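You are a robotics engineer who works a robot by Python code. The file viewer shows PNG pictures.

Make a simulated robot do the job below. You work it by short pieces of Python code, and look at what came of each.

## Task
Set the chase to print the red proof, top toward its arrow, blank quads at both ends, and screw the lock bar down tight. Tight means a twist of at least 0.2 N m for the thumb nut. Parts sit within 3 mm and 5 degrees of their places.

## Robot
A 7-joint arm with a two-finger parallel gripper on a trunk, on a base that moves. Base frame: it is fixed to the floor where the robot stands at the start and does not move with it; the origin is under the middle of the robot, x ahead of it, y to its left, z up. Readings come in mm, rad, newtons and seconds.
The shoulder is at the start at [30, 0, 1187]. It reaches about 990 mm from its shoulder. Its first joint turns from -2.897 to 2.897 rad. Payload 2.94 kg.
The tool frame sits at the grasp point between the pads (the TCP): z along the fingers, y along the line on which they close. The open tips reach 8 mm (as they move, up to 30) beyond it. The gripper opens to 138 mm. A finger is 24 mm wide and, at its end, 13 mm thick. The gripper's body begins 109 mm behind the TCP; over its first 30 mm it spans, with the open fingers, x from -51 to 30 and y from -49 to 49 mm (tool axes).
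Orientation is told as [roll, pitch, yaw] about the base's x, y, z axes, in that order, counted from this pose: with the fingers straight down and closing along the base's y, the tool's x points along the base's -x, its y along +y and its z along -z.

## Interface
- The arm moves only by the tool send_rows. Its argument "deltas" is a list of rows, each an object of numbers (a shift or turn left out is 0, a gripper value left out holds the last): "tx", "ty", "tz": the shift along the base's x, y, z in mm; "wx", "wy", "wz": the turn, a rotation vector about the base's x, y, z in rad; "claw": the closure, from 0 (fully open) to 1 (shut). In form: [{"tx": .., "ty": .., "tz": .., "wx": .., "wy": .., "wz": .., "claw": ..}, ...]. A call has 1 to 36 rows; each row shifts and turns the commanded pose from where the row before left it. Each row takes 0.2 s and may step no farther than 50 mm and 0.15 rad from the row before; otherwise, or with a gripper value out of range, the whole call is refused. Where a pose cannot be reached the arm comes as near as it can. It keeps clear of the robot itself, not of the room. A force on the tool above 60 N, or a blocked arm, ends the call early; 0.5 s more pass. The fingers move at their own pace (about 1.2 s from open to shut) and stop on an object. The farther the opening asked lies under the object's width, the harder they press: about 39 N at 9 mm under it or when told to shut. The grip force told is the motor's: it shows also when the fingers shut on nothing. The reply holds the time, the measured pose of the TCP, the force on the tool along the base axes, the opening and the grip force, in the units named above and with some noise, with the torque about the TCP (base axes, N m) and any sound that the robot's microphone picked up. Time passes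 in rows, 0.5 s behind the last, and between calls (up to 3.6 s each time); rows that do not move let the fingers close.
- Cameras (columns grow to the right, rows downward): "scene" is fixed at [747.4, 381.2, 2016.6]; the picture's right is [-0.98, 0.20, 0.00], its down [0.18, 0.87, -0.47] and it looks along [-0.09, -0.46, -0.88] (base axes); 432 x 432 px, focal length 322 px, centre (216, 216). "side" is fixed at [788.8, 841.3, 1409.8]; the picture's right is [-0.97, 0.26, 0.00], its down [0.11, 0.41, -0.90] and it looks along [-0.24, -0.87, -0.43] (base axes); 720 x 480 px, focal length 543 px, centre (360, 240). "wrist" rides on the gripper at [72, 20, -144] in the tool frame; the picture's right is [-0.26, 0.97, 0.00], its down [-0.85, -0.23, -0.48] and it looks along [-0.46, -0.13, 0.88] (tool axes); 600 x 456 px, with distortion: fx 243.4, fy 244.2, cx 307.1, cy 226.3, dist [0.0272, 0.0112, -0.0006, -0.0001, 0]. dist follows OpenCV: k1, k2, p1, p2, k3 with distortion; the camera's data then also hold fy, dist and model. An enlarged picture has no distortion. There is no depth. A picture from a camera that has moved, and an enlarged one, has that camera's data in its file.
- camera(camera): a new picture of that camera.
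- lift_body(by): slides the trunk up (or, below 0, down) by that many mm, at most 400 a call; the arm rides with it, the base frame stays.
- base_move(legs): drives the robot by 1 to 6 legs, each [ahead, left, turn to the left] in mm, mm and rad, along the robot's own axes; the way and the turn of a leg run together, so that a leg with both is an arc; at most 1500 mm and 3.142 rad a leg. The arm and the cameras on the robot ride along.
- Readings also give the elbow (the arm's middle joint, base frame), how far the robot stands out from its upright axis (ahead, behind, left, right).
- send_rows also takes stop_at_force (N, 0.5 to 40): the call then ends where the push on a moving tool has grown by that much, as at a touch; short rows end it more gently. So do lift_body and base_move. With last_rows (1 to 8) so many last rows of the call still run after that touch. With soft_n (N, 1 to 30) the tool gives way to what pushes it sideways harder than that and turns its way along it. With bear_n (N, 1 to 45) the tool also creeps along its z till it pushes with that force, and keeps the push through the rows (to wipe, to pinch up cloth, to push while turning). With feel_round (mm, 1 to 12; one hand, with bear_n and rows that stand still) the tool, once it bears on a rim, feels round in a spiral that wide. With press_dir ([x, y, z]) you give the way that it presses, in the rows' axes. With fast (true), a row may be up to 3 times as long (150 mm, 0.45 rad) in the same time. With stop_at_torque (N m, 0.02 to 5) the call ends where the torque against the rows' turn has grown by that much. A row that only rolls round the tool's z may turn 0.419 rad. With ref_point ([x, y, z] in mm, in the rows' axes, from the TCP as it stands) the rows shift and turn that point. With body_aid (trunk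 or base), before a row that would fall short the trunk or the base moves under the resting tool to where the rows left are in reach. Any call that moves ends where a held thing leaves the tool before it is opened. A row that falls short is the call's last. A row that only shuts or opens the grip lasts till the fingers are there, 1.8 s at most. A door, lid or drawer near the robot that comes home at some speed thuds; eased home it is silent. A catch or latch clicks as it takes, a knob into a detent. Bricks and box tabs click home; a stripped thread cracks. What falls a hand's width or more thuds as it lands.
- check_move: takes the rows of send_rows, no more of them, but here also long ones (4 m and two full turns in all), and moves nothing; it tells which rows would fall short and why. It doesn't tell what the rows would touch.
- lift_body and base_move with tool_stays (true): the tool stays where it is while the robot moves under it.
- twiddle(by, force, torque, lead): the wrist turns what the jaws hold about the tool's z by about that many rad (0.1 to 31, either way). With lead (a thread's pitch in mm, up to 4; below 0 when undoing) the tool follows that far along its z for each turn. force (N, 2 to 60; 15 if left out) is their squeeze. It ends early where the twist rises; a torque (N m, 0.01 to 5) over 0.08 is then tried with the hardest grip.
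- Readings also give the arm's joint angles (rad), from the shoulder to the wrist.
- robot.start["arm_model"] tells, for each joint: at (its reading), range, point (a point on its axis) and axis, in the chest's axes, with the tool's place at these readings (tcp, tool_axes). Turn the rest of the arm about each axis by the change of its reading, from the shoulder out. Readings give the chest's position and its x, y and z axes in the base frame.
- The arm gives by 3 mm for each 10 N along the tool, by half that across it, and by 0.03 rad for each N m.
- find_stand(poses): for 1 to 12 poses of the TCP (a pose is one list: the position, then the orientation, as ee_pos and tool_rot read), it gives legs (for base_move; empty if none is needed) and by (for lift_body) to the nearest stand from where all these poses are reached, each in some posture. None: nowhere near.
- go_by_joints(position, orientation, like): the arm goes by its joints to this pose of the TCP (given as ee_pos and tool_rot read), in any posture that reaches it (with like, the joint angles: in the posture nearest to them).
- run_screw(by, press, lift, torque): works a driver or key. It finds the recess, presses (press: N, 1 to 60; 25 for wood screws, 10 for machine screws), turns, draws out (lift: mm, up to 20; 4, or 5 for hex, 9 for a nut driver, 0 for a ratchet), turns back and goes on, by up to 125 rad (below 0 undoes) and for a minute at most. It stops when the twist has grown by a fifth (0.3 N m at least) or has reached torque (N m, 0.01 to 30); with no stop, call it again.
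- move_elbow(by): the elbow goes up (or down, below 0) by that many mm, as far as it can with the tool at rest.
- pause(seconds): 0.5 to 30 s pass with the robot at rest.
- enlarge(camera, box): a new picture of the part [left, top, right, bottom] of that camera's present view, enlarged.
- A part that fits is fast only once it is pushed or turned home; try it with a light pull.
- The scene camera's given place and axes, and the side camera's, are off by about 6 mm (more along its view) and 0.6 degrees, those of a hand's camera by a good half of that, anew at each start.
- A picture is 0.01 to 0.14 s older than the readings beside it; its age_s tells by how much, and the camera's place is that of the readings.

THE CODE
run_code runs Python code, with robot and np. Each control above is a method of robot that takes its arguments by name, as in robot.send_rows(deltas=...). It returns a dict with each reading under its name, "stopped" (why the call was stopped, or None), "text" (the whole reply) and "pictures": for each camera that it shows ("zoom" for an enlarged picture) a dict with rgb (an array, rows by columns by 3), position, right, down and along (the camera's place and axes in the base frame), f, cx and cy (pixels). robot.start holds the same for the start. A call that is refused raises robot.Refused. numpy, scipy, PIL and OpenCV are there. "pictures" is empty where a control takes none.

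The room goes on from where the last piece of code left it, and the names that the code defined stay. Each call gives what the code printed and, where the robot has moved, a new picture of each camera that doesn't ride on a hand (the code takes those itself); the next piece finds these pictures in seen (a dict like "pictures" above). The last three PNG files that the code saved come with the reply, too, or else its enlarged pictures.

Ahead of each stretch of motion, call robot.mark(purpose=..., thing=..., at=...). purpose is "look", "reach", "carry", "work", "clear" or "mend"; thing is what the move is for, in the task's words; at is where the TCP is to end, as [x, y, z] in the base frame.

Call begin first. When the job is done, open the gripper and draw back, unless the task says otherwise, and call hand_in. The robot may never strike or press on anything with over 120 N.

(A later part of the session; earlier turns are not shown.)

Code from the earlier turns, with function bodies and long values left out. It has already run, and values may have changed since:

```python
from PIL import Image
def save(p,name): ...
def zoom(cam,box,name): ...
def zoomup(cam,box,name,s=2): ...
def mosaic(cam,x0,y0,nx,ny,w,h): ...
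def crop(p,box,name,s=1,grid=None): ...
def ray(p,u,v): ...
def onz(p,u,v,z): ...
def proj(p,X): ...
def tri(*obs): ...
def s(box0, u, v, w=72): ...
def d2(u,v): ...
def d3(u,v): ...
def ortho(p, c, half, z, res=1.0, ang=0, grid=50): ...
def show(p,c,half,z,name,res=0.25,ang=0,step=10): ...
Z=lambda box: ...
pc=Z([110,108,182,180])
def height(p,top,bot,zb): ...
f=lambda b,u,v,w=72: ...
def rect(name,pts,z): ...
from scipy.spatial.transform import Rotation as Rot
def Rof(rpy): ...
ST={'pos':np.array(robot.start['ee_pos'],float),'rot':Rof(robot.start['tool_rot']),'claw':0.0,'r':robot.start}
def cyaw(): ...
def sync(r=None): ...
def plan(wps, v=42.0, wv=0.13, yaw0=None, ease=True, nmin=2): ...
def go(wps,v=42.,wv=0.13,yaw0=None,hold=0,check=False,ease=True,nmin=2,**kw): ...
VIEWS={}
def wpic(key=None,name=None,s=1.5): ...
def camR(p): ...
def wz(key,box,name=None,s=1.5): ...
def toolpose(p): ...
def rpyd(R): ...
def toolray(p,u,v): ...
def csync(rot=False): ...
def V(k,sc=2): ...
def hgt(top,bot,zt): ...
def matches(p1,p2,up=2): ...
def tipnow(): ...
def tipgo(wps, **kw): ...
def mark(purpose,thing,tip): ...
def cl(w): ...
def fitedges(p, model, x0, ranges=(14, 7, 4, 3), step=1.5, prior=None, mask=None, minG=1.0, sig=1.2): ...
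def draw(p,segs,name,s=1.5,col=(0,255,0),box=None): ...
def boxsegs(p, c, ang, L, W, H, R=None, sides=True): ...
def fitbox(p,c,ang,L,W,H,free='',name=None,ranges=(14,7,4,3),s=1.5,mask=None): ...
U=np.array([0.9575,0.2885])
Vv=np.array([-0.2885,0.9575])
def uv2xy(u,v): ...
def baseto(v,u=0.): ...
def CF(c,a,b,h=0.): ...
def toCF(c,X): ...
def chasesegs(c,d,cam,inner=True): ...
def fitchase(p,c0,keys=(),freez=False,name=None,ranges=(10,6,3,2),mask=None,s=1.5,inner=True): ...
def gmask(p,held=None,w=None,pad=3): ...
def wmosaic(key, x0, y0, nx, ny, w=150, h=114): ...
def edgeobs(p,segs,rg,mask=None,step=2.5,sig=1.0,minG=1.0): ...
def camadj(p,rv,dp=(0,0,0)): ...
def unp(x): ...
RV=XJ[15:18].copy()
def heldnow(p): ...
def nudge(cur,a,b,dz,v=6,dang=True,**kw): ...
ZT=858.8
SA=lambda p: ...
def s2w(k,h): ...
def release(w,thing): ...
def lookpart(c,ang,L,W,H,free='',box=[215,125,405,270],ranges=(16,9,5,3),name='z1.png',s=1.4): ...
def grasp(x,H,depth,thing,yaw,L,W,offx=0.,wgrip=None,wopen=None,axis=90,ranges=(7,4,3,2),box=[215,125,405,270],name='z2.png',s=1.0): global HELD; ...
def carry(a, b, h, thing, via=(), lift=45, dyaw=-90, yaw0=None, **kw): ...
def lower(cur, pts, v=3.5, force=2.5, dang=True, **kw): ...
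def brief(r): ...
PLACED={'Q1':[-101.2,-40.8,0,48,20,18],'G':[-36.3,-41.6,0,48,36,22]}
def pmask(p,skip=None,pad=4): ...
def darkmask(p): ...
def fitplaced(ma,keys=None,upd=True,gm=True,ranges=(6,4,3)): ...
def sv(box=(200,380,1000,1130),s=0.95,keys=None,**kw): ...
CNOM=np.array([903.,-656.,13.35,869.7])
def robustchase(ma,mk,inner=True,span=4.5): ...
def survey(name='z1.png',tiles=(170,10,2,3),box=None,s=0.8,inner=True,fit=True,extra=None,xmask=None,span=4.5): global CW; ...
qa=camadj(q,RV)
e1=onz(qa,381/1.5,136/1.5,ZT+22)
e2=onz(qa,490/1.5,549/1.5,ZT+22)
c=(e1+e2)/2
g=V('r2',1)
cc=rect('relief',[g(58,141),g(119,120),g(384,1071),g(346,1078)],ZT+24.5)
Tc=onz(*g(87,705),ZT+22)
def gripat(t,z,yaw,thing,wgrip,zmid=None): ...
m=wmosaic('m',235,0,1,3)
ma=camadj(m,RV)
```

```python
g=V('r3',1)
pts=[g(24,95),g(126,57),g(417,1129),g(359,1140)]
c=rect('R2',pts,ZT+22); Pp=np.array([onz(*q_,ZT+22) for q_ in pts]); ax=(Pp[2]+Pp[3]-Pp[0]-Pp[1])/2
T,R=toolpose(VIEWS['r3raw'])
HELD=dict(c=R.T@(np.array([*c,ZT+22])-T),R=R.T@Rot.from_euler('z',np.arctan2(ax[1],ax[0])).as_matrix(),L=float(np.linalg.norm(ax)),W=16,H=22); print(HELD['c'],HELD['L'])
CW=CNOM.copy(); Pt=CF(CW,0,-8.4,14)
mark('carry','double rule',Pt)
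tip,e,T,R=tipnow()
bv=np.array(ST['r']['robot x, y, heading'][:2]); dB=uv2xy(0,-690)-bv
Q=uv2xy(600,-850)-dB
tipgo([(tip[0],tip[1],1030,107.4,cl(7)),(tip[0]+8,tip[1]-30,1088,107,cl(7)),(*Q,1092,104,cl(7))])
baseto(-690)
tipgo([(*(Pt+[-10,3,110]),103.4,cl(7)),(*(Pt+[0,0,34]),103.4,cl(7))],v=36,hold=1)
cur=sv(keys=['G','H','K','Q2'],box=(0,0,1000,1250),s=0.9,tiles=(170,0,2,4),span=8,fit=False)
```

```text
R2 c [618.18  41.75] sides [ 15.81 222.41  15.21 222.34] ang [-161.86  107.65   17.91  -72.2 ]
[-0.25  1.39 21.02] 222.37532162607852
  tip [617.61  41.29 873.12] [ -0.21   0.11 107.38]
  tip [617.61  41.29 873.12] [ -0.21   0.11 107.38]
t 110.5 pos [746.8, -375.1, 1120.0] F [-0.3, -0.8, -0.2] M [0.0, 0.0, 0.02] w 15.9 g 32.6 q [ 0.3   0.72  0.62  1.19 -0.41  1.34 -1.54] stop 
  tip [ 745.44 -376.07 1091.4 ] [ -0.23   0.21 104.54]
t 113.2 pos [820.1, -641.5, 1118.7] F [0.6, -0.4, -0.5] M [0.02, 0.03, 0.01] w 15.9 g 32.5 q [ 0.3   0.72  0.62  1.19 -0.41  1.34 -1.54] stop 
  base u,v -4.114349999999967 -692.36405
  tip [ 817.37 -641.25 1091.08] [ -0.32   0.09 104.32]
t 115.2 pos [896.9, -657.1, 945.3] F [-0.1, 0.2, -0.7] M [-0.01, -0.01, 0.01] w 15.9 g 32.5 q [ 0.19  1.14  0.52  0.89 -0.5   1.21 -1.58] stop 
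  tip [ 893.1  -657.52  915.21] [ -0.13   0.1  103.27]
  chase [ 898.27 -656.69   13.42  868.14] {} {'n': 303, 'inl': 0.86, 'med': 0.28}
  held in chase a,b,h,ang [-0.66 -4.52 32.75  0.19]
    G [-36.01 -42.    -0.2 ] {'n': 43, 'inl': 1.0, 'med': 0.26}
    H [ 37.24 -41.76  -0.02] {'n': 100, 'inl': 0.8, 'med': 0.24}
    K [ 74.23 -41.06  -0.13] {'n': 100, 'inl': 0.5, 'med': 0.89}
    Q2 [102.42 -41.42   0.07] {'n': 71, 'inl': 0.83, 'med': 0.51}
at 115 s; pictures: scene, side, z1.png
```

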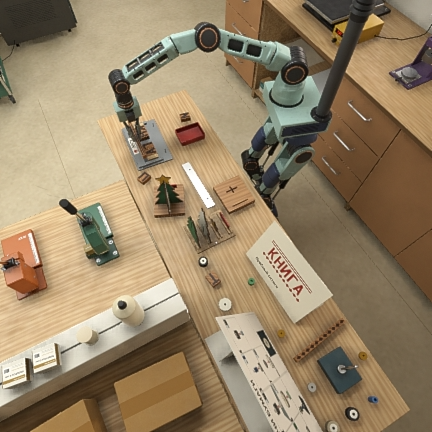

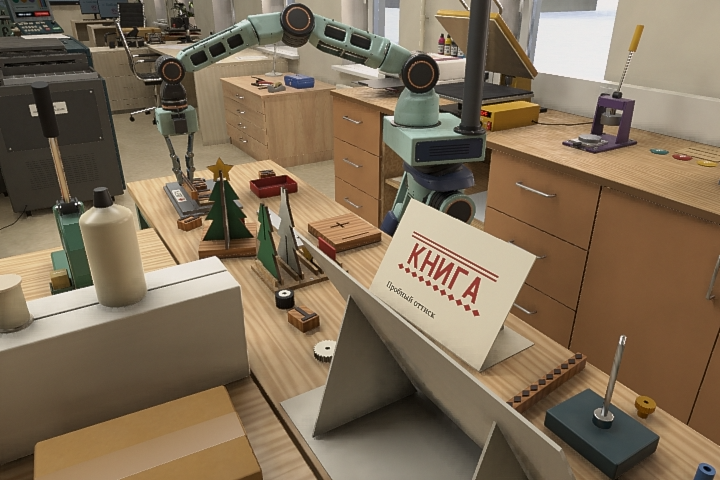

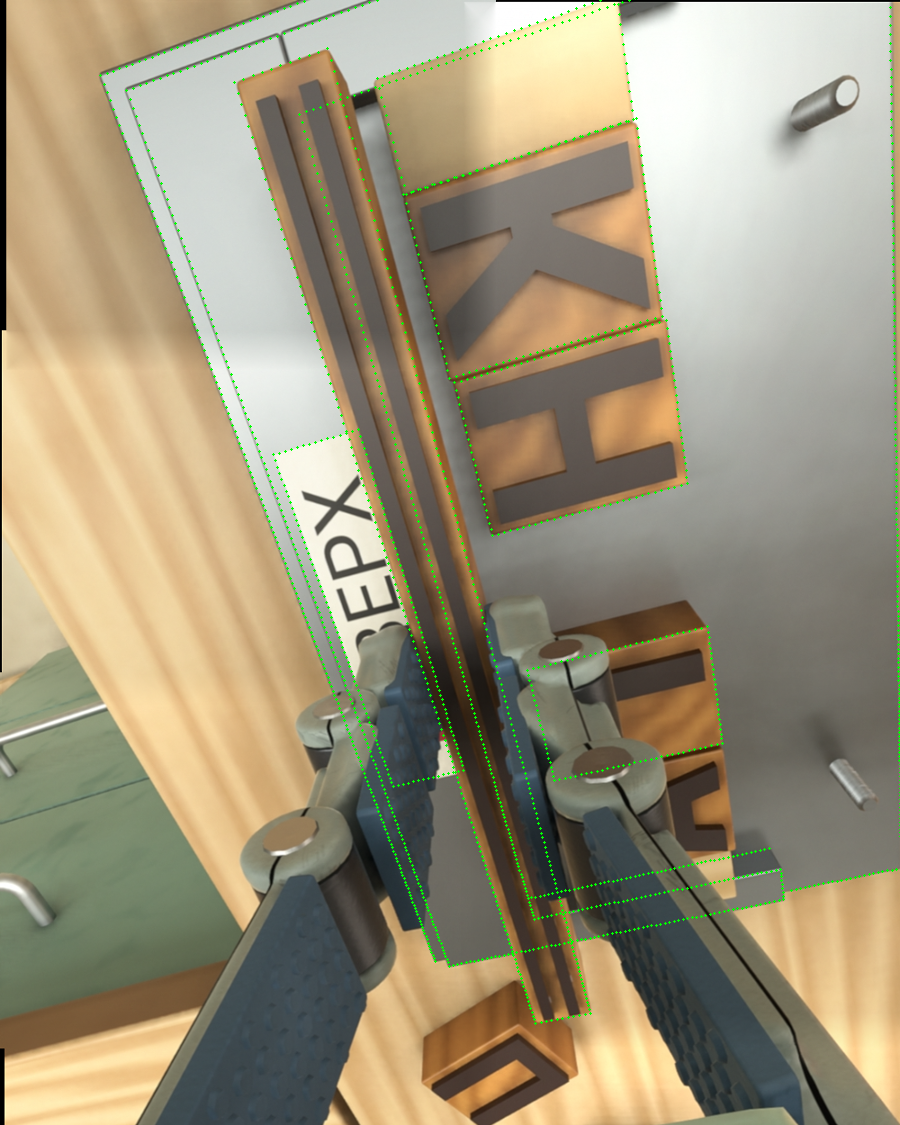

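```python
r=lower(cur,[(-0.4,-7.2,25),(-0.4,-7.5,19),(-0.4,-8.7,13.5)],v=4,force=3)
cur=sv(keys=['Q2'],box=(100,0,800,1250),s=0.9,tiles=(170,0,2,4),span=8,fit=False)
zs=zoomup('scene',[115,115,175,175],'z2.png',2)
```

```text
t 117.0 pos [892.3, -659.0, 926.6] F [0.8, -0.7, -0.6] M [0.03, -0.01, -0.02] w 15.9 g 32.2 q [ 0.2   1.14  0.51  0.93 -0.5   1.17 -1.57] stop 
  chase [ 899.52 -657.76   13.37  869.67] {} {'n': 296, 'inl': 0.81, 'med': 0.25}
  held in chase a,b,h,ang [-1.47 -8.96 14.37  0.23]
    Q2 [102.02 -41.49   0.38] {'n': 62, 'inl': 0.82, 'med': 0.53}
at 117 s; pictures: scene, side, z1.png, z2.png
```

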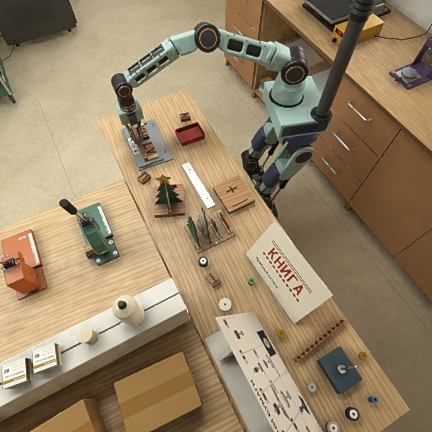

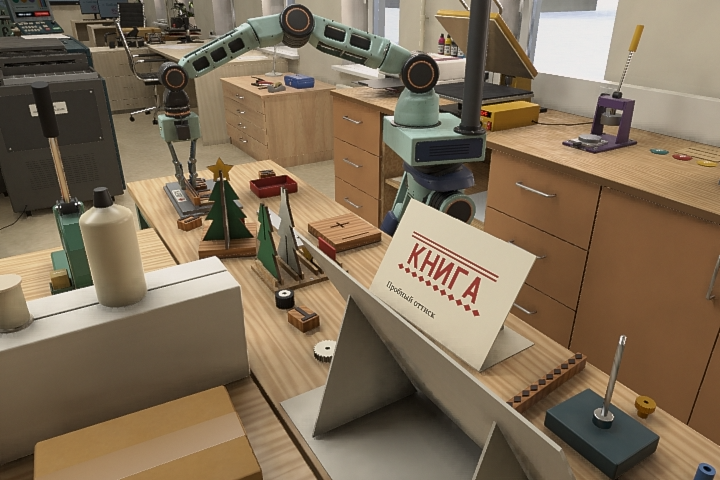

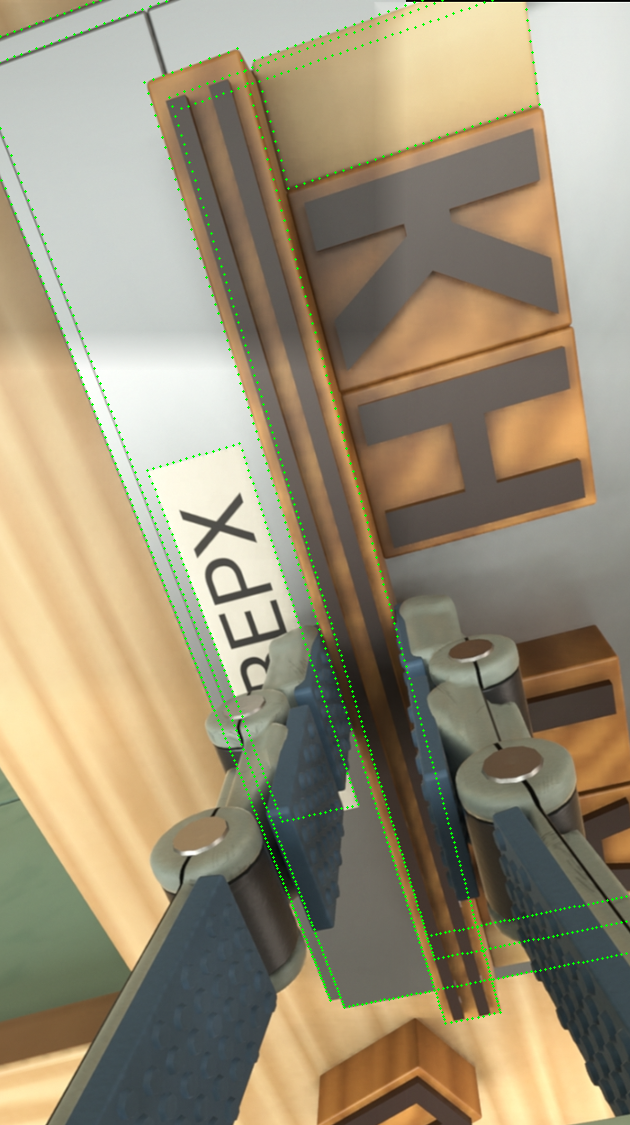

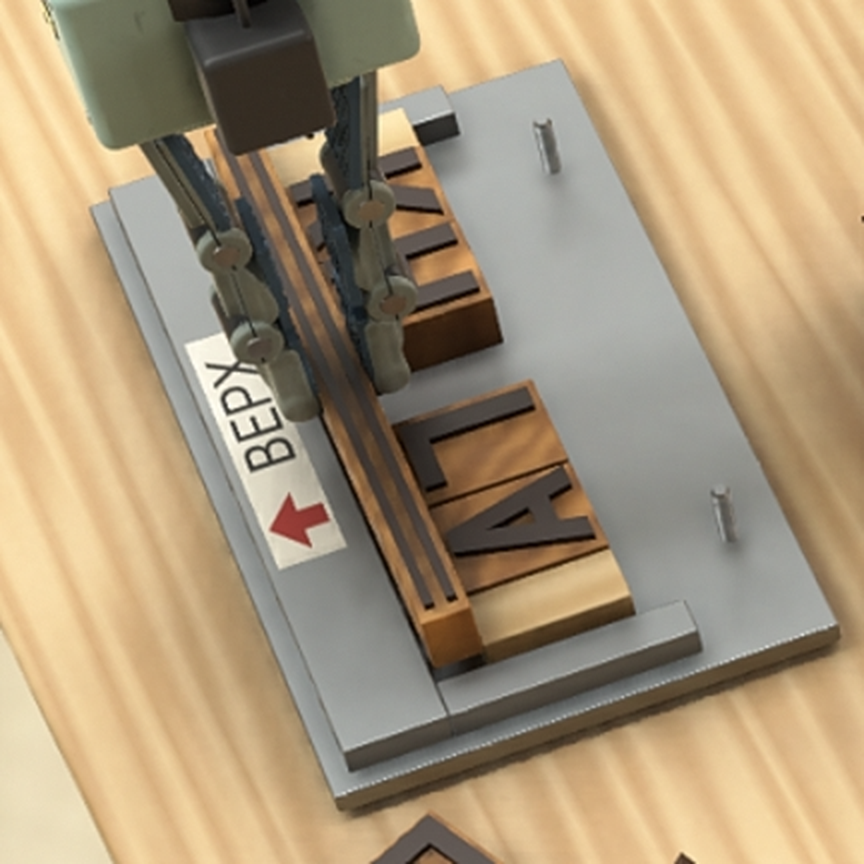

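```python
za=SA(zs); CSC,_=fitchase(SA(pc),CNOM+[0.5,0,0,0],[],freez=False,ranges=(4,3,2))
for uv,h in [((420,618),36.4),((468,600),36.4),((432,669),14.4),((481,653),14.4),((204,131),36.4)]: print(toCF(CSC,onz(za,uv[0]/2,uv[1]/2,CSC[3]+h)))
cur[3]=0.15
r=lower(cur,[(-0.2,-8.9,13),(-0.2,-8.9,9),(-0.2,-8.7,-2.5)],v=2.5,force=4)
cur=sv(keys=['Q2'],name=None,tiles=(170,0,2,4),span=8,fit=False)
zs=zoomup('scene',[115,115,175,175],'z2.png',2)
```

```text
chase [ 903.39 -657.22   13.4   869.7 ] {} {'n': 568, 'inl': 0.98, 'med': 0.15}
[-107.47   -1.84   36.4 ]
[-106.83  -17.16   36.4 ]
[-109.13   -0.74   14.4 ]
[-109.38  -16.29   14.4 ]
[108.03  -0.65  36.4 ]
t 119.1 pos [892.6, -659.3, 911.6] F [-0.5, -0.1, 2.9] M [0.01, 0.02, -0.04] w 15.9 g 31.8 q [ 0.2   1.17  0.5   0.93 -0.51  1.14 -1.58] stop 
  chase [ 899.75 -657.39   13.33  869.16] {} {'n': 228, 'inl': 0.84, 'med': 0.52}
  held in chase a,b,h,ang [ 0.47 -9.06 -1.34  0.24]
    Q2 [102.02 -41.89   0.38] {'n': 52, 'inl': 1.0, 'med': 0.26}
at 119 s; pictures: scene, side, z2.png
```

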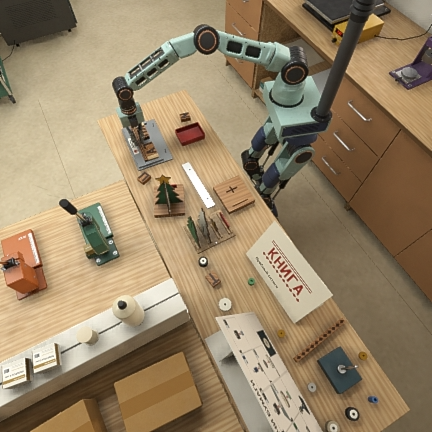

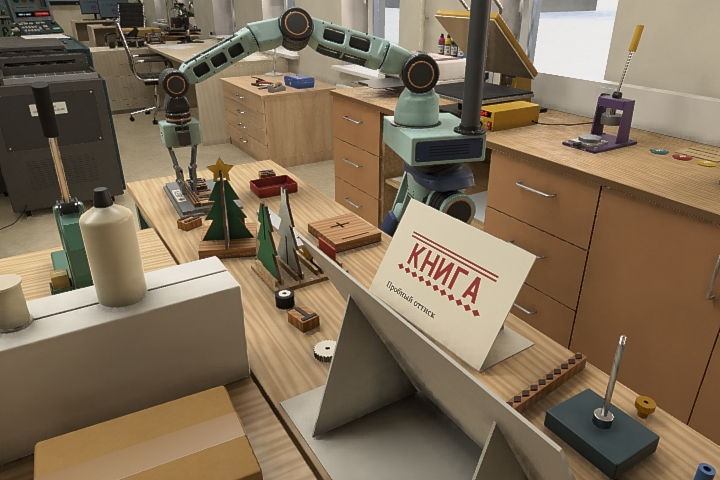

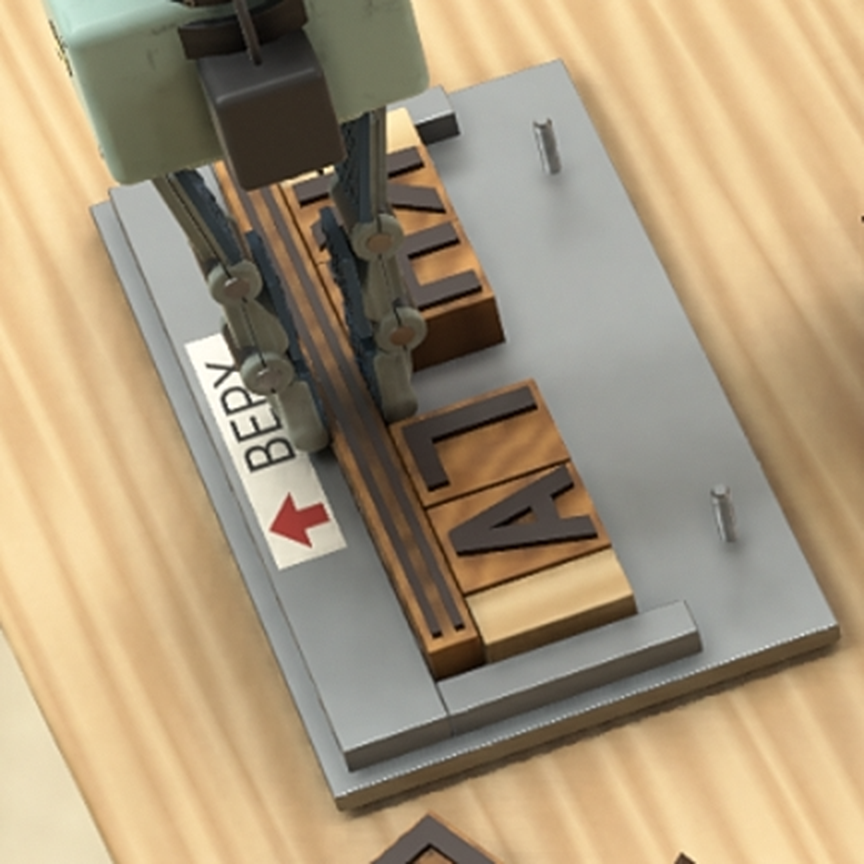

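```python
PLACED['R2']=[0.4,-9.0,0.1,16,221.5,22]
tip,e=release(52,'double rule'); HELD=None
mark('work','sort Г',CF(CW,-8,-9,15))
cur[3]=0
r=lower(cur,[(cur[0]-5,cur[1],cur[2]+2.2),(cur[0]-8.6,cur[1],cur[2]+2.2)],v=2.5,force=2.5)
sv(keys=['G','H','K','Q2','R2'],box=(0,0,1000,1250),s=0.8,tiles=(170,0,2,4),span=8)
zs=zoomup('scene',[115,115,175,175],'z2.png',2)
```

```text
tip [ 890.43 -660.35  882.14] [ -0.13   0.08 103.23]
t 121.5 pos [890.9, -650.9, 912.6] F [-0.5, -1.1, 0.0] M [-0.06, 0.0, 0.02] w 52.2 g 0.2 q [ 0.19  1.16  0.5   0.94 -0.51  1.14 -1.56] stop 
  chase [ 898.65 -655.82   13.37  869.03] {} {'n': 288, 'inl': 0.92, 'med': 0.26}
    G [-36.6  -42.43   0.08] {'n': 37, 'inl': 0.95, 'med': 0.19}
    H [ 37.98 -42.25   0.23] {'n': 100, 'inl': 1.0, 'med': 0.26}
    K [ 74.73 -40.87   0.24] {'n': 81, 'inl': 1.0, 'med': 0.48}
    Q2 [102.35 -41.93   0.2 ] {'n': 37, 'inl': 0.89, 'med': 0.13}
    R2 [ 1.76 -9.38  0.22] {'n': 297, 'inl': 0.99, 'med': 0.25}
at 122 s; pictures: scene, side, z1.png, z2.png
```

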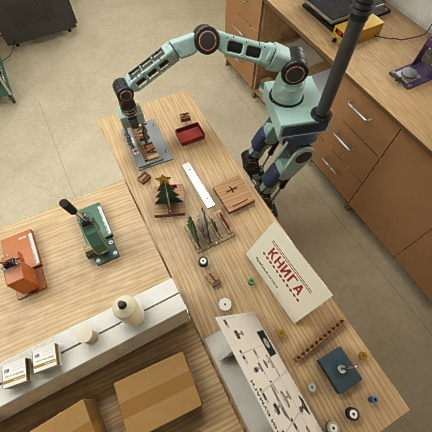

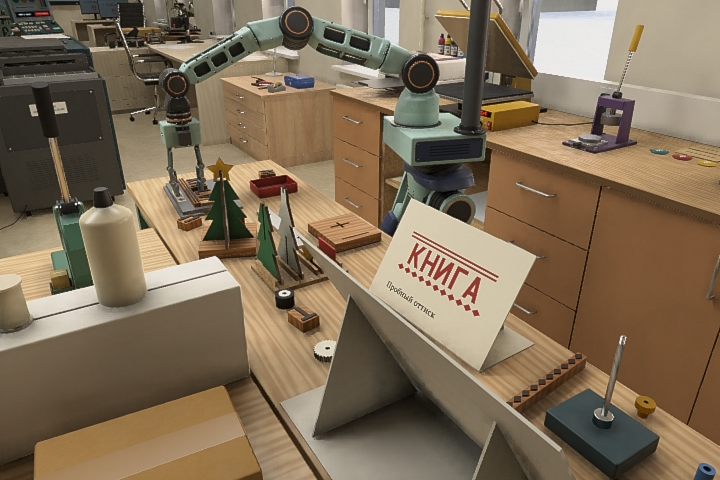

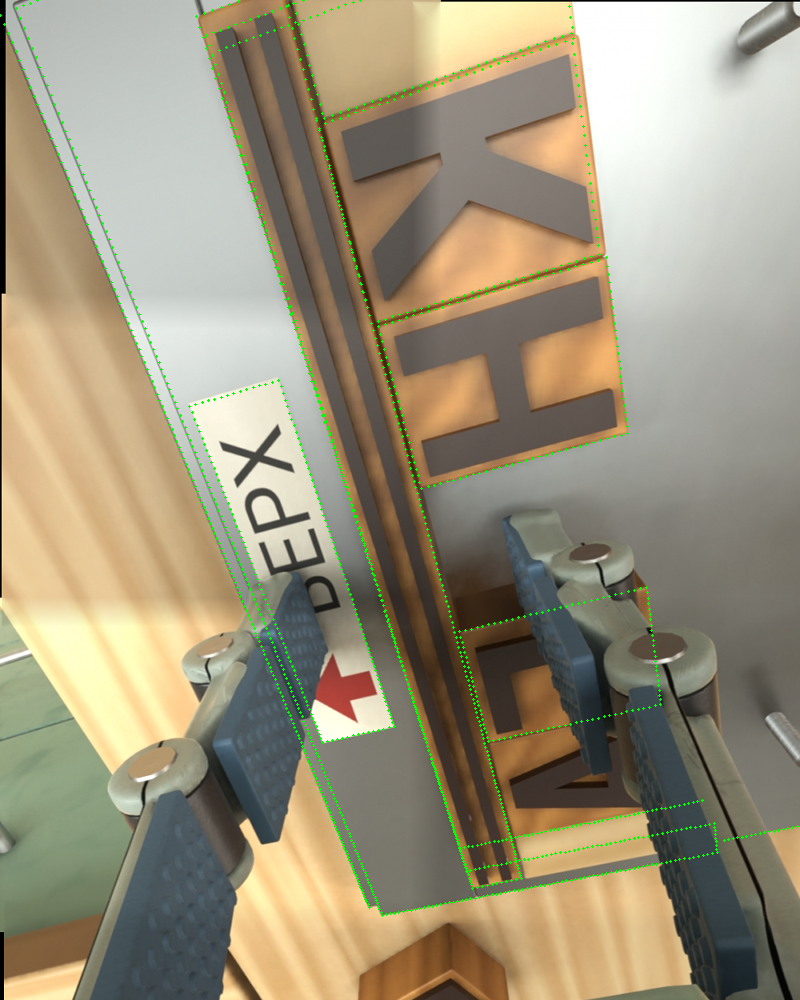

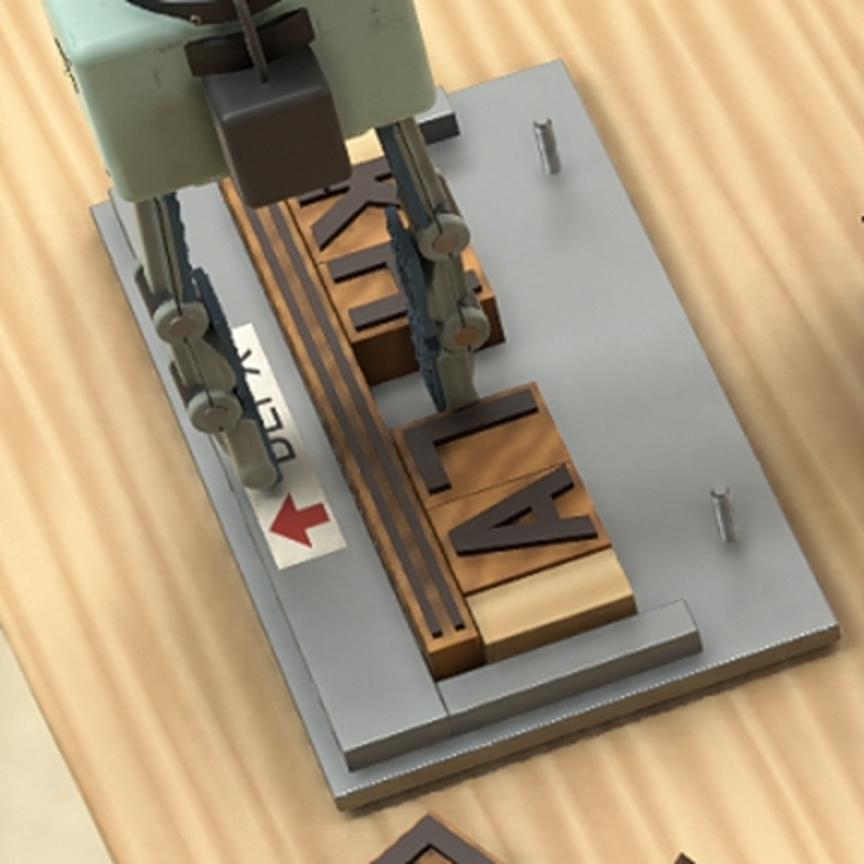

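```python
PLACED['G'][:3]=[-37.2,-42.4,0]; PLACED['K'][:3]=[73.9,-41.8,0]; PLACED['R2'][0]=0.8
P=s2w('Rd',22)+[-2,6,0]; print(P,P[:2]@U,P[:2]@Vv, ST['r']['elbow'])
mark('reach','diamond rule',P-[0,0,8])
tip,e,T,R=tipnow()
bv=np.array(ST['r']['robot x, y, heading'][:2]); dB=uv2xy(0,-270)-bv
Q=P[:2]-dB
tipgo([(tip[0]+0.5,tip[1]-2,tip[2]+26,e[2],cl(52)),(tip[0]-120,tip[1]+85,1030,85,cl(45)),(*Q,1075,24,cl(29))])
baseto(-270)
tipnow(); print(ST['r']['elbow'])
q=wz('d1',[150,10,480,260],'z1.png',1.5); qa=camadj(q,RV)
```

```text
[367.63 298.77 880.8 ] 438.2037703511616 180.0065018819172 [564.7, -717.4, 1301.1]
  tip [ 888.15 -651.63  883.62] [ -0.15  -0.06 103.27]
  tip [ 888.15 -651.63  883.62] [ -0.15  -0.06 103.27]
t 126.5 pos [485.4, -111.6, 1103.1] F [0.1, -0.1, 0.3] M [-0.01, 0.02, 0.03] w 27.7 g 0.1 q [-0.91  0.76  0.43  1.11 -0.29  1.33  0.87] stop 
  tip [ 484.61 -109.19 1075.52] [-0.05  0.24 23.86]
t 130.6 pos [362.0, 297.4, 1104.2] F [0.3, 0.6, 0.0] M [0.01, 0.0, 0.0] w 27.7 g 0.0 q [-0.91  0.76  0.43  1.11 -0.29  1.33  0.87] stop 
  base u,v -2.091999999999999 -267.2651
  tip [ 361.36  298.3  1076.02] [-0.02  0.15 24.5 ]
[261.0, -35.7, 1428.1]
at 131 s; pictures: scene, side, z1.png
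```

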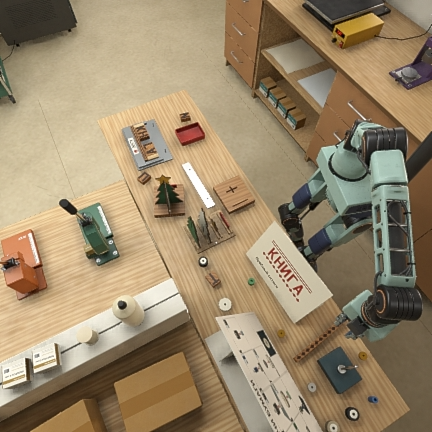

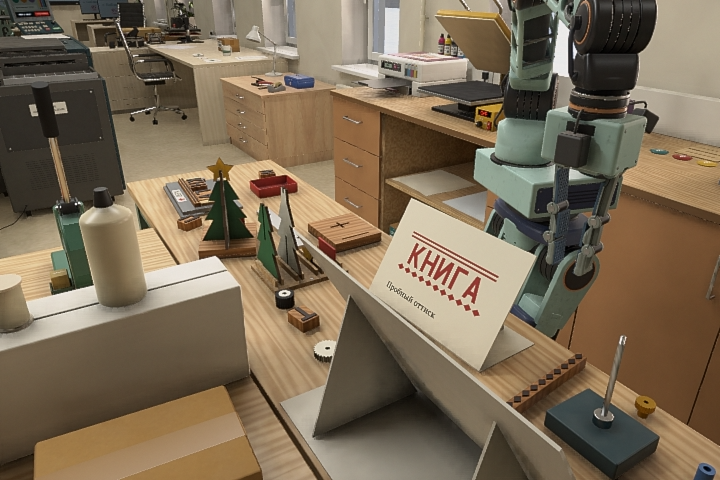

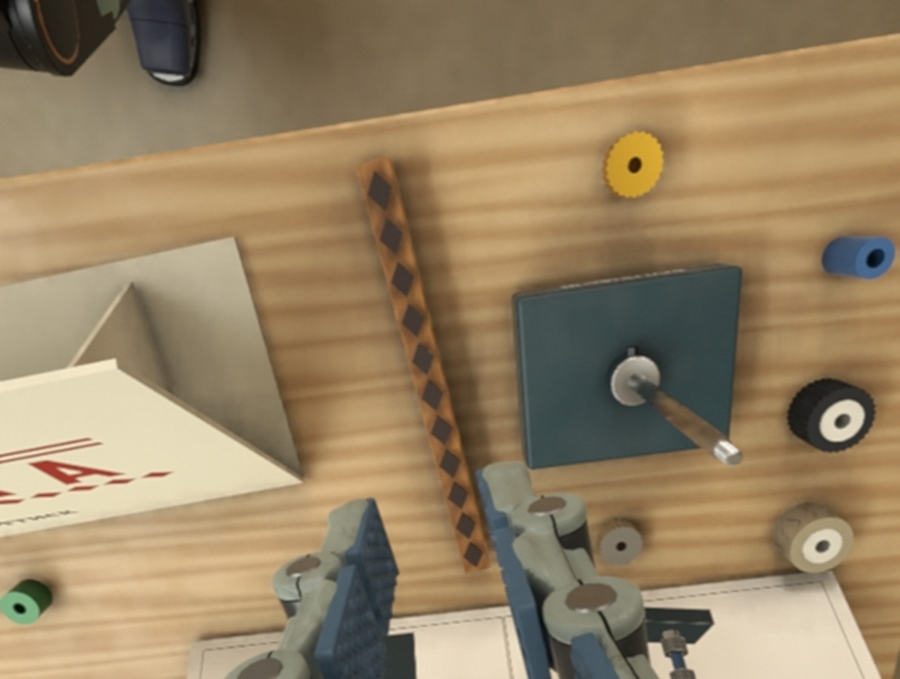

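```python
VIEWS['d1a']=qa; g=V('d1a',1.5)
e1=onz(*g(373,161),ZT+22); e2=onz(*g(478,571),ZT+22); c=(e1+e2)/2; an=np.degrees(np.arctan2(*(e2-e1)[1::-1])); print(c,np.linalg.norm(e1-e2),an,onz(*g(433,394),ZT+24.5))
n_=np.array([-np.sin(np.radians(an)),np.cos(np.radians(an))])
sh=onz(*g(636,381),ZT+36); cd=onz(*g(115,362),1031); print('shaft',sh,(sh-c)[:2]@n_,'card',cd,(cd-c)[:2]@n_)
NUT2=onz(*g(635,165),ZT+20); print('nut2',NUT2)
tipgo([(c[0],c[1],1010,an,cl(29)),(c[0],c[1],ZT+22+12,an,cl(29))],v=36,hold=1)
m=wmosaic('m',235,0,1,3); ma=camadj(m,RV); VIEWS['r2']=ma
Image.fromarray(m['rgb']).save('z1.png')
```

```text
[369.64 298.62 880.8 ] 221.09745912040862 24.16108401513465 [368.82 298.59 883.3 ]
shaft [342.6  399.82 894.8 ] 103.40278912917098 card [ 343.17  193.12 1031.  ] -85.42354891239218
nut2 [250.15 374.22 878.8 ]
  tip [ 361.36  298.3  1076.02] [-0.02  0.15 24.5 ]
t 132.5 pos [369.4, 298.4, 920.6] F [0.0, 0.4, 0.2] M [0.03, -0.02, -0.03] w 27.7 g 0.1 q [-0.93  0.97  0.35  1.26 -0.35  0.98  0.91] stop 
  tip [367.87 300.07 892.63] [-0.13  0.24 23.94]
at 133 s; pictures: scene, side, z1.png
```

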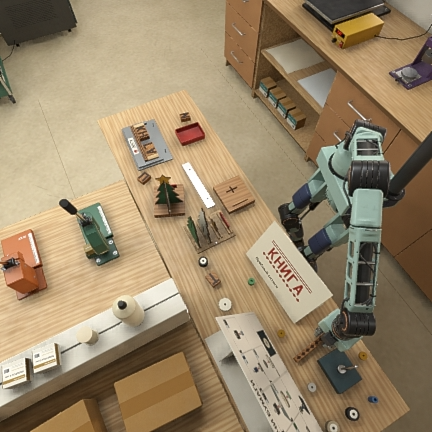

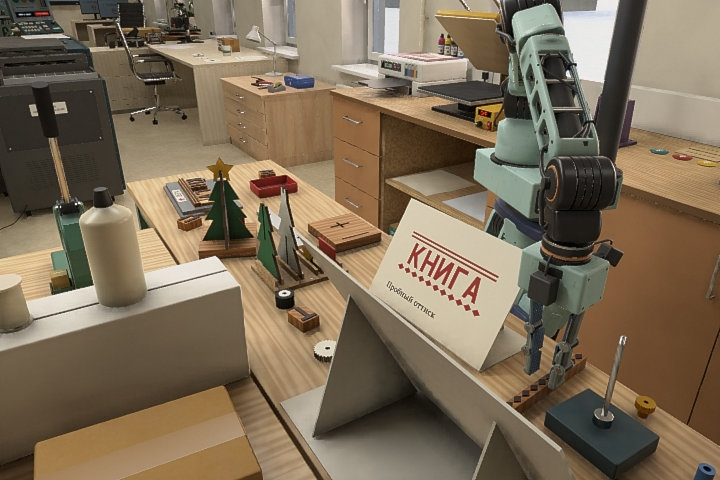

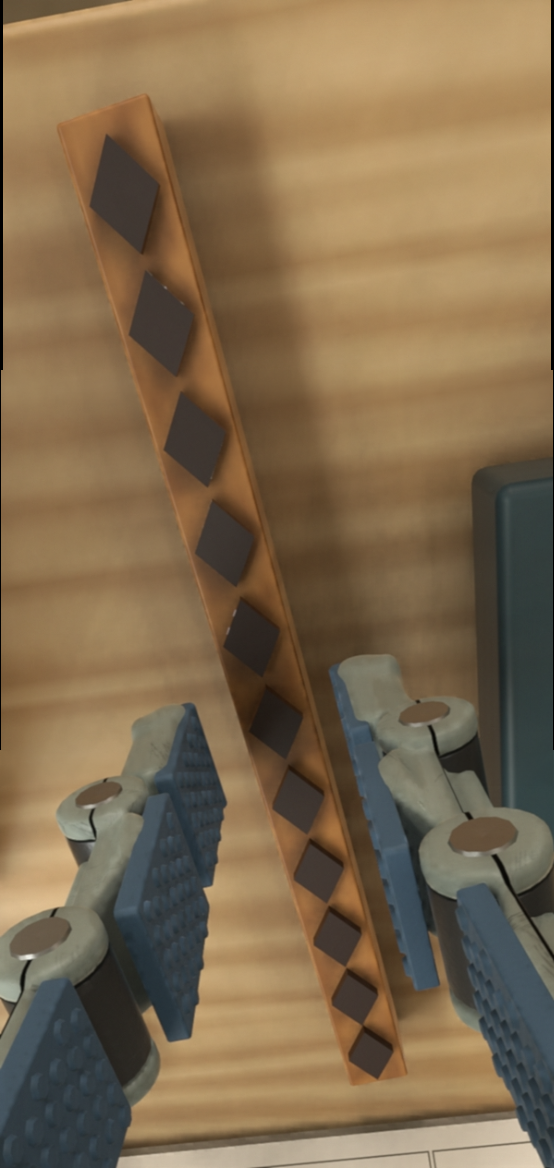

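```python
g=V('r2',1); pts=[g(57,126),g(148,94),g(407,1075),g(352,1086)]
c=rect('Rd',pts,ZT+22); Pp=np.array([onz(*q_,ZT+22) for q_ in pts]); ax=(Pp[2]+Pp[3]-Pp[0]-Pp[1])/2; an=np.degrees(np.arctan2(ax[1],ax[0]))
ok=gripat(c,ZT+22-9,an,'diamond rule',7)
m=wmosaic('m',235,0,1,3); ma=camadj(m,RV); VIEWS['r3']=ma; VIEWS['r3raw']=m
Image.fromarray(m['rgb']).save('z1.png')
```

```text
Rd c [368.72 299.85] sides [ 15.89 221.9   15.51 222.  ] ang [ 114.15   24.05  -65.46 -155.86]
  tip [367.87 300.07 892.63] [-0.13  0.24 23.94]
t 133.9 pos [371.8, 297.8, 898.6] F [0.0, 0.5, 0.0] M [0.04, -0.01, 0.02] w 27.7 g 0.1 q [-0.93  1.01  0.34  1.25 -0.35  0.94  0.9 ] stop 
  tip [370.26 299.04 871.5 ] [-0.08  0.26 24.45]
t 134.7 pos [372.0, 298.3, 898.6] F [0.1, 0.6, -0.4] M [0.01, 0.0, 0.02] w 16.0 g 28.7 q [-0.93  1.01  0.34  1.25 -0.35  0.94  0.9 ] stop 
    ['mean force: [-0.21, -0.34, -0.13]']
  tip [370.54 299.51 871.49] [-0.1   0.27 24.46]
at 135 s; pictures: scene, side, z1.png
```

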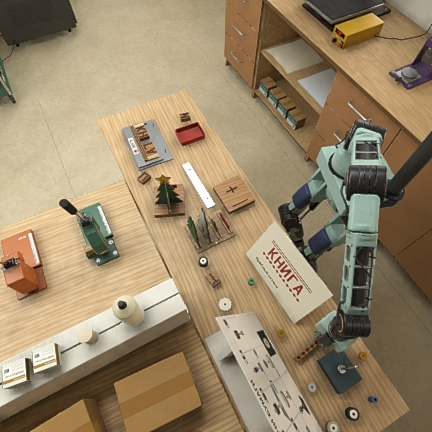

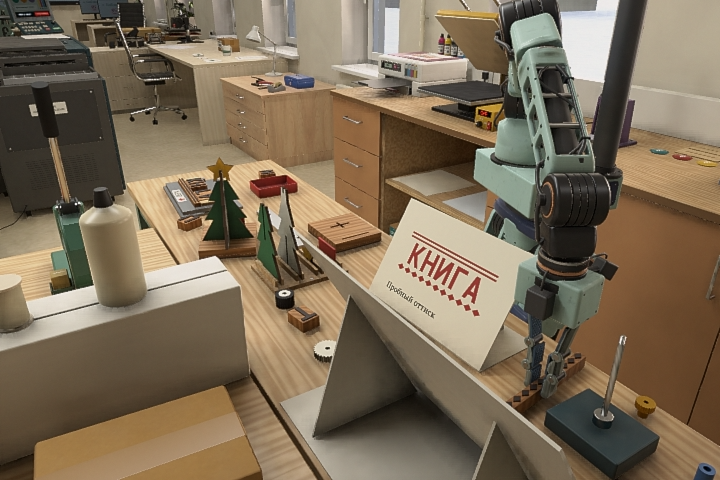

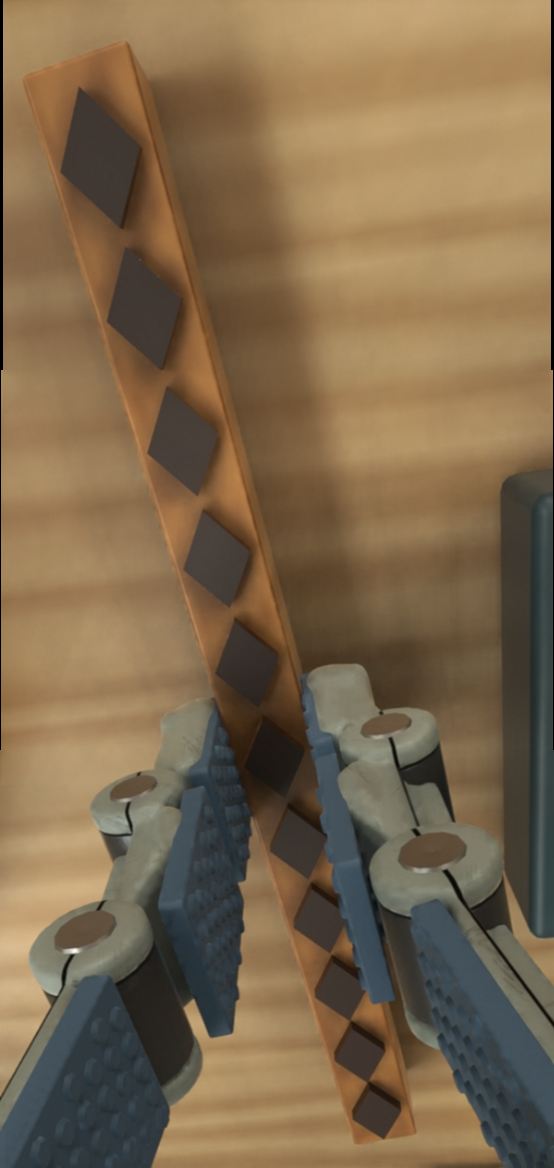

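```python
g=V('r3',1)
pts=[g(23,77),g(127,40),g(416,1133),g(356,1145)]
c=rect('Rd',pts,ZT+22); Pp=np.array([onz(*q_,ZT+22) for q_ in pts]); ax=(Pp[2]+Pp[3]-Pp[0]-Pp[1])/2
T,R=toolpose(VIEWS['r3raw'])
HELD=dict(c=R.T@(np.array([*c,ZT+22])-T),R=R.T@Rot.from_euler('z',np.arctan2(ax[1],ax[0])).as_matrix(),L=float(np.linalg.norm(ax)),W=16,H=22); print(HELD['c'],HELD['L'])
CW=CNOM+[-3.5,-0.5,0,0]; Pt=CF(CW,0,-76,13)
mark('carry','diamond rule',Pt)
tip,e,T,R=tipnow()
bv=np.array(ST['r']['robot x, y, heading'][:2]); dB=uv2xy(0,-660)-bv
Q=uv2xy(570,-850)-dB
tipgo([(tip[0],tip[1],1045,24.4,cl(7)),(tip[0]+12,tip[1]-25,1088,28,cl(7)),(*uv2xy(520,-150),1092,68,cl(7)),(*Q,1092,103,cl(7))])
baseto(-660)
tipgo([(*(Pt+[-3,3,110]),103.4,cl(7)),(*(Pt+[0,0,30]),103.4,cl(7))],v=36,hold=1)
cur=sv(keys=['G','H','K','Q2','R2'],box=(0,0,1000,1250),s=0.9,tiles=(140,0,2,4),span=8,fit=False)
```

```text
Rd c [370.04 298.65] sides [ 15.79 223.05  15.65 223.39] ang [ 114.48   24.41  -64.29 -155.56]
[ 0.86  1.51 19.4 ] 223.2220651070856
  tip [370.54 299.51 871.49] [-0.1   0.27 24.46]
  tip [370.54 299.51 871.49] [-0.1   0.27 24.46]
t 139.6 pos [680.0, -273.3, 1121.7] F [-0.3, -0.3, -0.6] M [0.02, 0.01, -0.02] w 16.0 g 29.2 q [ 0.36  0.64  0.55  1.29 -0.34  1.3  -1.61] stop 
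  tip [ 676.59 -272.56 1092.59] [  0.04   0.48 103.  ]
t 143.3 pos [794.8, -658.3, 1122.3] F [-0.2, -0.7, -0.6] M [0.04, 0.02, 0.02] w 16.0 g 28.9 q [ 0.37  0.64  0.55  1.29 -0.33  1.29 -1.61] stop 
  base u,v 1.3023000000000045 -664.3344000000001
  tip [ 791.92 -659.48 1091.84] [ -0.08   0.07 102.27]
t 145.1 pos [826.1, -674.5, 940.4] F [-0.2, 0.1, -1.0] M [-0.03, 0.0, 0.0] w 16.0 g 28.6 q [ 0.32  0.93  0.46  1.31 -0.44  0.99 -1.6 ] stop 
  tip [ 823.69 -674.1   911.08] [ -0.15   0.13 103.27]
  chase [ 899.43 -656.06   13.39  869.11] {} {'n': 346, 'inl': 0.82, 'med': 0.26}
  held in chase a,b,h,ang [  0.85 -77.3   29.27  -0.15]
    G [-37.91 -42.4    0.14] {'n': 4, 'inl': 1.0, 'med': 0.06}
    H [ 38.13 -42.38   0.3 ] {'n': 53, 'inl': 0.94, 'med': 0.1}
    K [ 74.2  -42.22   0.25] {'n': 77, 'inl': 0.66, 'med': 0.44}
    Q2 [102.37 -41.27   0.22] {'n': 67, 'inl': 1.0, 'med': 0.49}
    R2 [ 1.19 -9.75  0.33] {'n': 155, 'inl': 1.0, 'med': 0.23}
at 145 s; pictures: scene, side, z1.png
```

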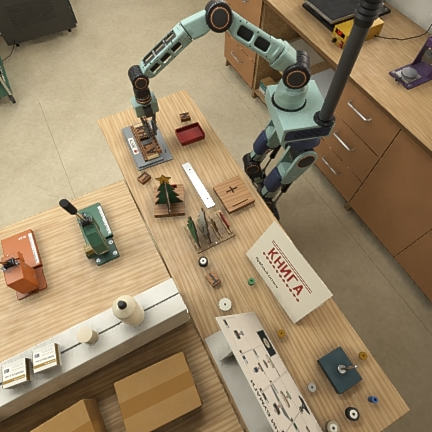

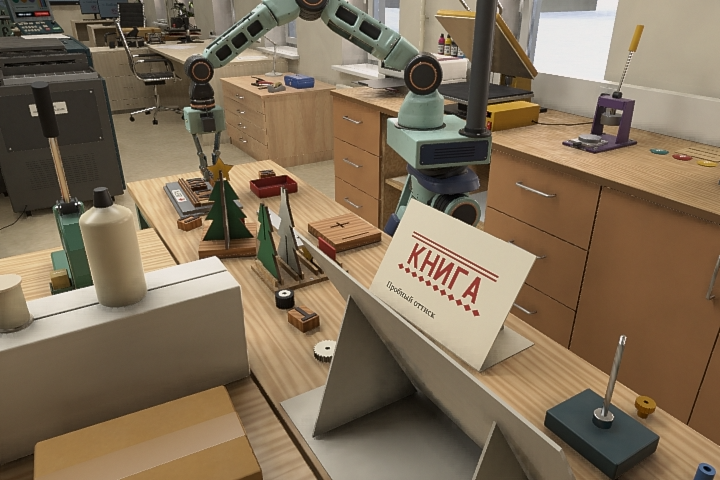

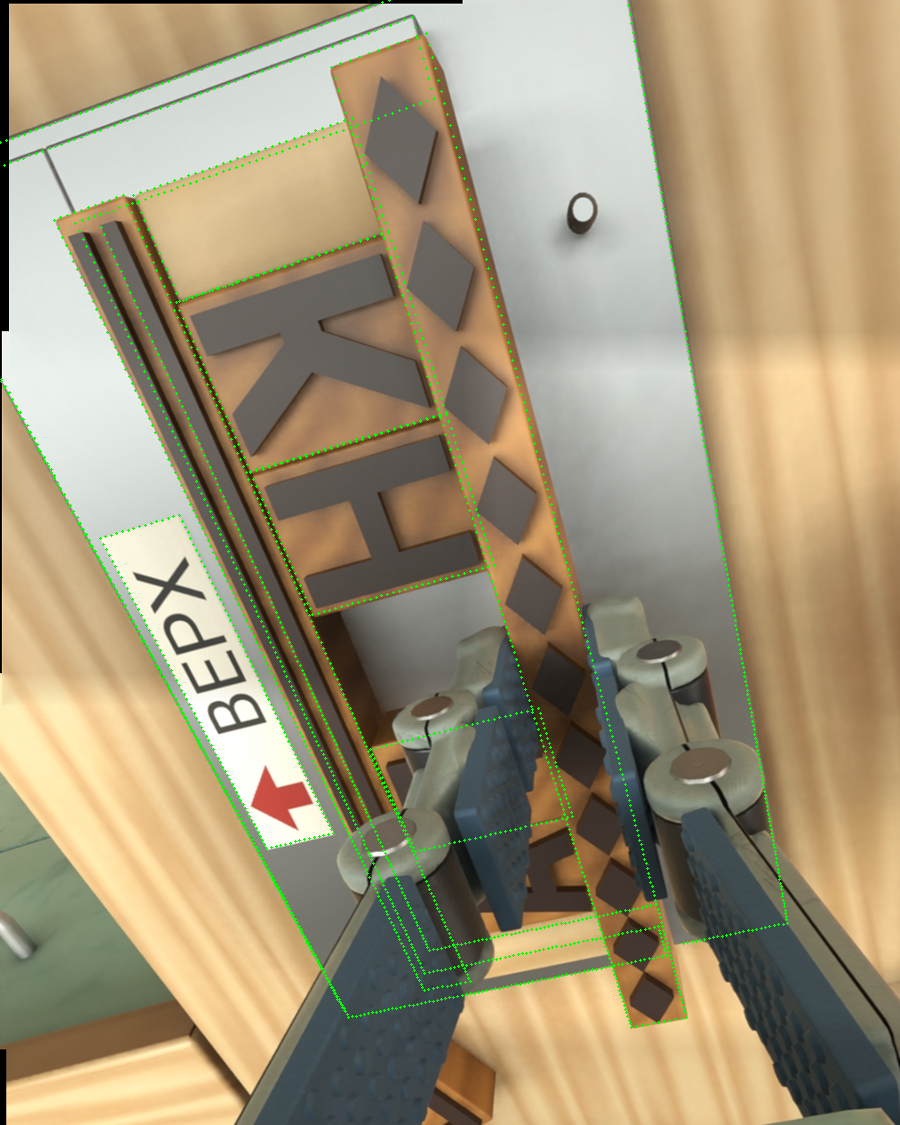

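```python
ma=VIEWS['ma']
print('stud top',toCF(CW,onz(ma,583/0.9,209/0.9,CW[3]+21.3)))
g=V('c1p',1.5); hb=onz(*g(626,87),ZT+13); cA,cB,cC=onz(*g(646,232),ZT+13),onz(*g(732,196),ZT+13),onz(*g(659,0),ZT+13)
e_=(cC-cB)/np.linalg.norm(cC-cB); n_=np.array([e_[1],-e_[0],0]); print('bar: hole to far edge',(cB-hb)@n_,'near edge',(cA-hb)@n_,'end',(cB-hb)@e_)
r=lower(cur,[(-0.2,-76.6,22),(-0.2,-76.2,13)],v=4,force=3)
cur=sv(keys=['Q2'],box=(0,0,800,700),s=0.7,tiles=(140,0,2,4),span=8,fit=False)
```

```text
stud top [  85.65 -105.04   21.3 ]
bar: hole to far edge 21.28507680247322 near edge -13.069498022535612 end -39.81848759305532
t 146.8 pos [827.4, -672.7, 926.2] F [-0.2, -0.4, -0.7] M [0.02, 0.01, 0.04] w 16.0 g 28.8 q [ 0.31  0.96  0.45  1.3  -0.45  0.97 -1.59] stop 
  chase [ 898.39 -656.94   13.38  869.56] {} {'n': 310, 'inl': 0.78, 'med': 0.5}
  held in chase a,b,h,ang [ -0.88 -74.91  14.34  -0.11]
    Q2 [101.95 -41.19   0.23] {'n': 67, 'inl': 0.66, 'med': 0.4}
at 147 s; pictures: scene, side, z1.png
```

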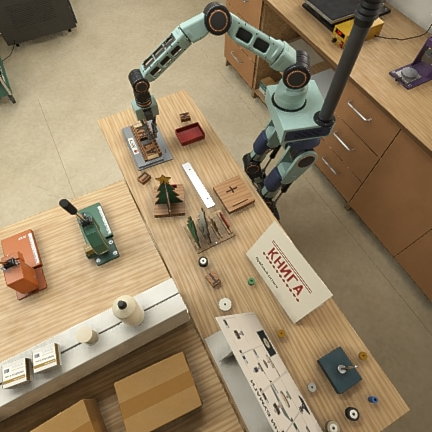

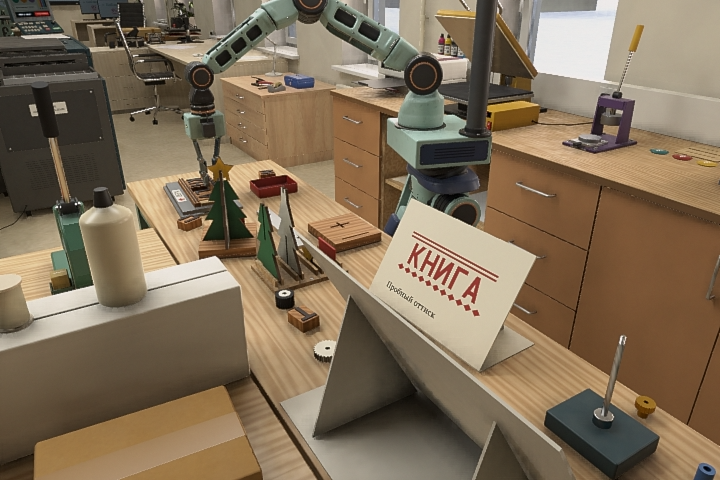

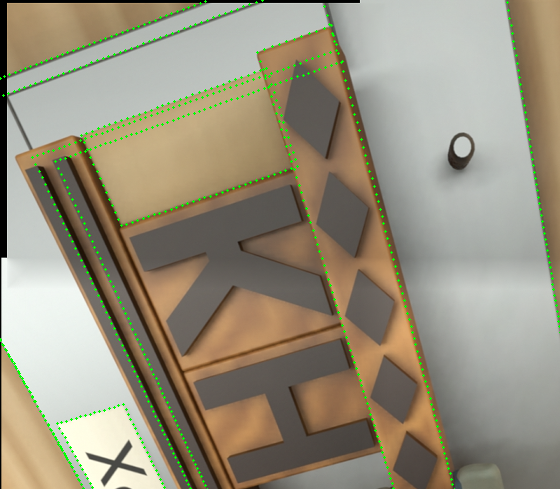

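```python
r=lower(cur,[(-0.3,-75.7,13),(-0.3,-75.9,9),(-0.3,-75.9,-2.5)],v=2.5,force=4)
cur=sv(keys=['H','R2'],name=None,tiles=(140,0,2,4),span=8,fit=False)
zs=zoomup('scene',[115,115,175,175],'z2.png',2)
```

```text
t 148.9 pos [828.6, -671.1, 908.9] F [-0.3, 0.3, -2.0] M [-0.09, -0.05, 0.02] w 16.0 g 28.6 q [ 0.3   0.99  0.44  1.3  -0.46  0.95 -1.59] stop 
  chase [ 900.22 -657.64   13.61  871.67] {} {'n': 288, 'inl': 0.6, 'med': 0.78}
  held in chase a,b,h,ang [ -2.34 -74.47  -2.68   0.11]
    H [ 37.68 -41.96   0.35] {'n': 58, 'inl': 0.9, 'med': 0.15}
    R2 [  0.64 -10.48   0.77] {'n': 156, 'inl': 0.61, 'med': 1.01}
at 149 s; pictures: scene, side, z2.png
```

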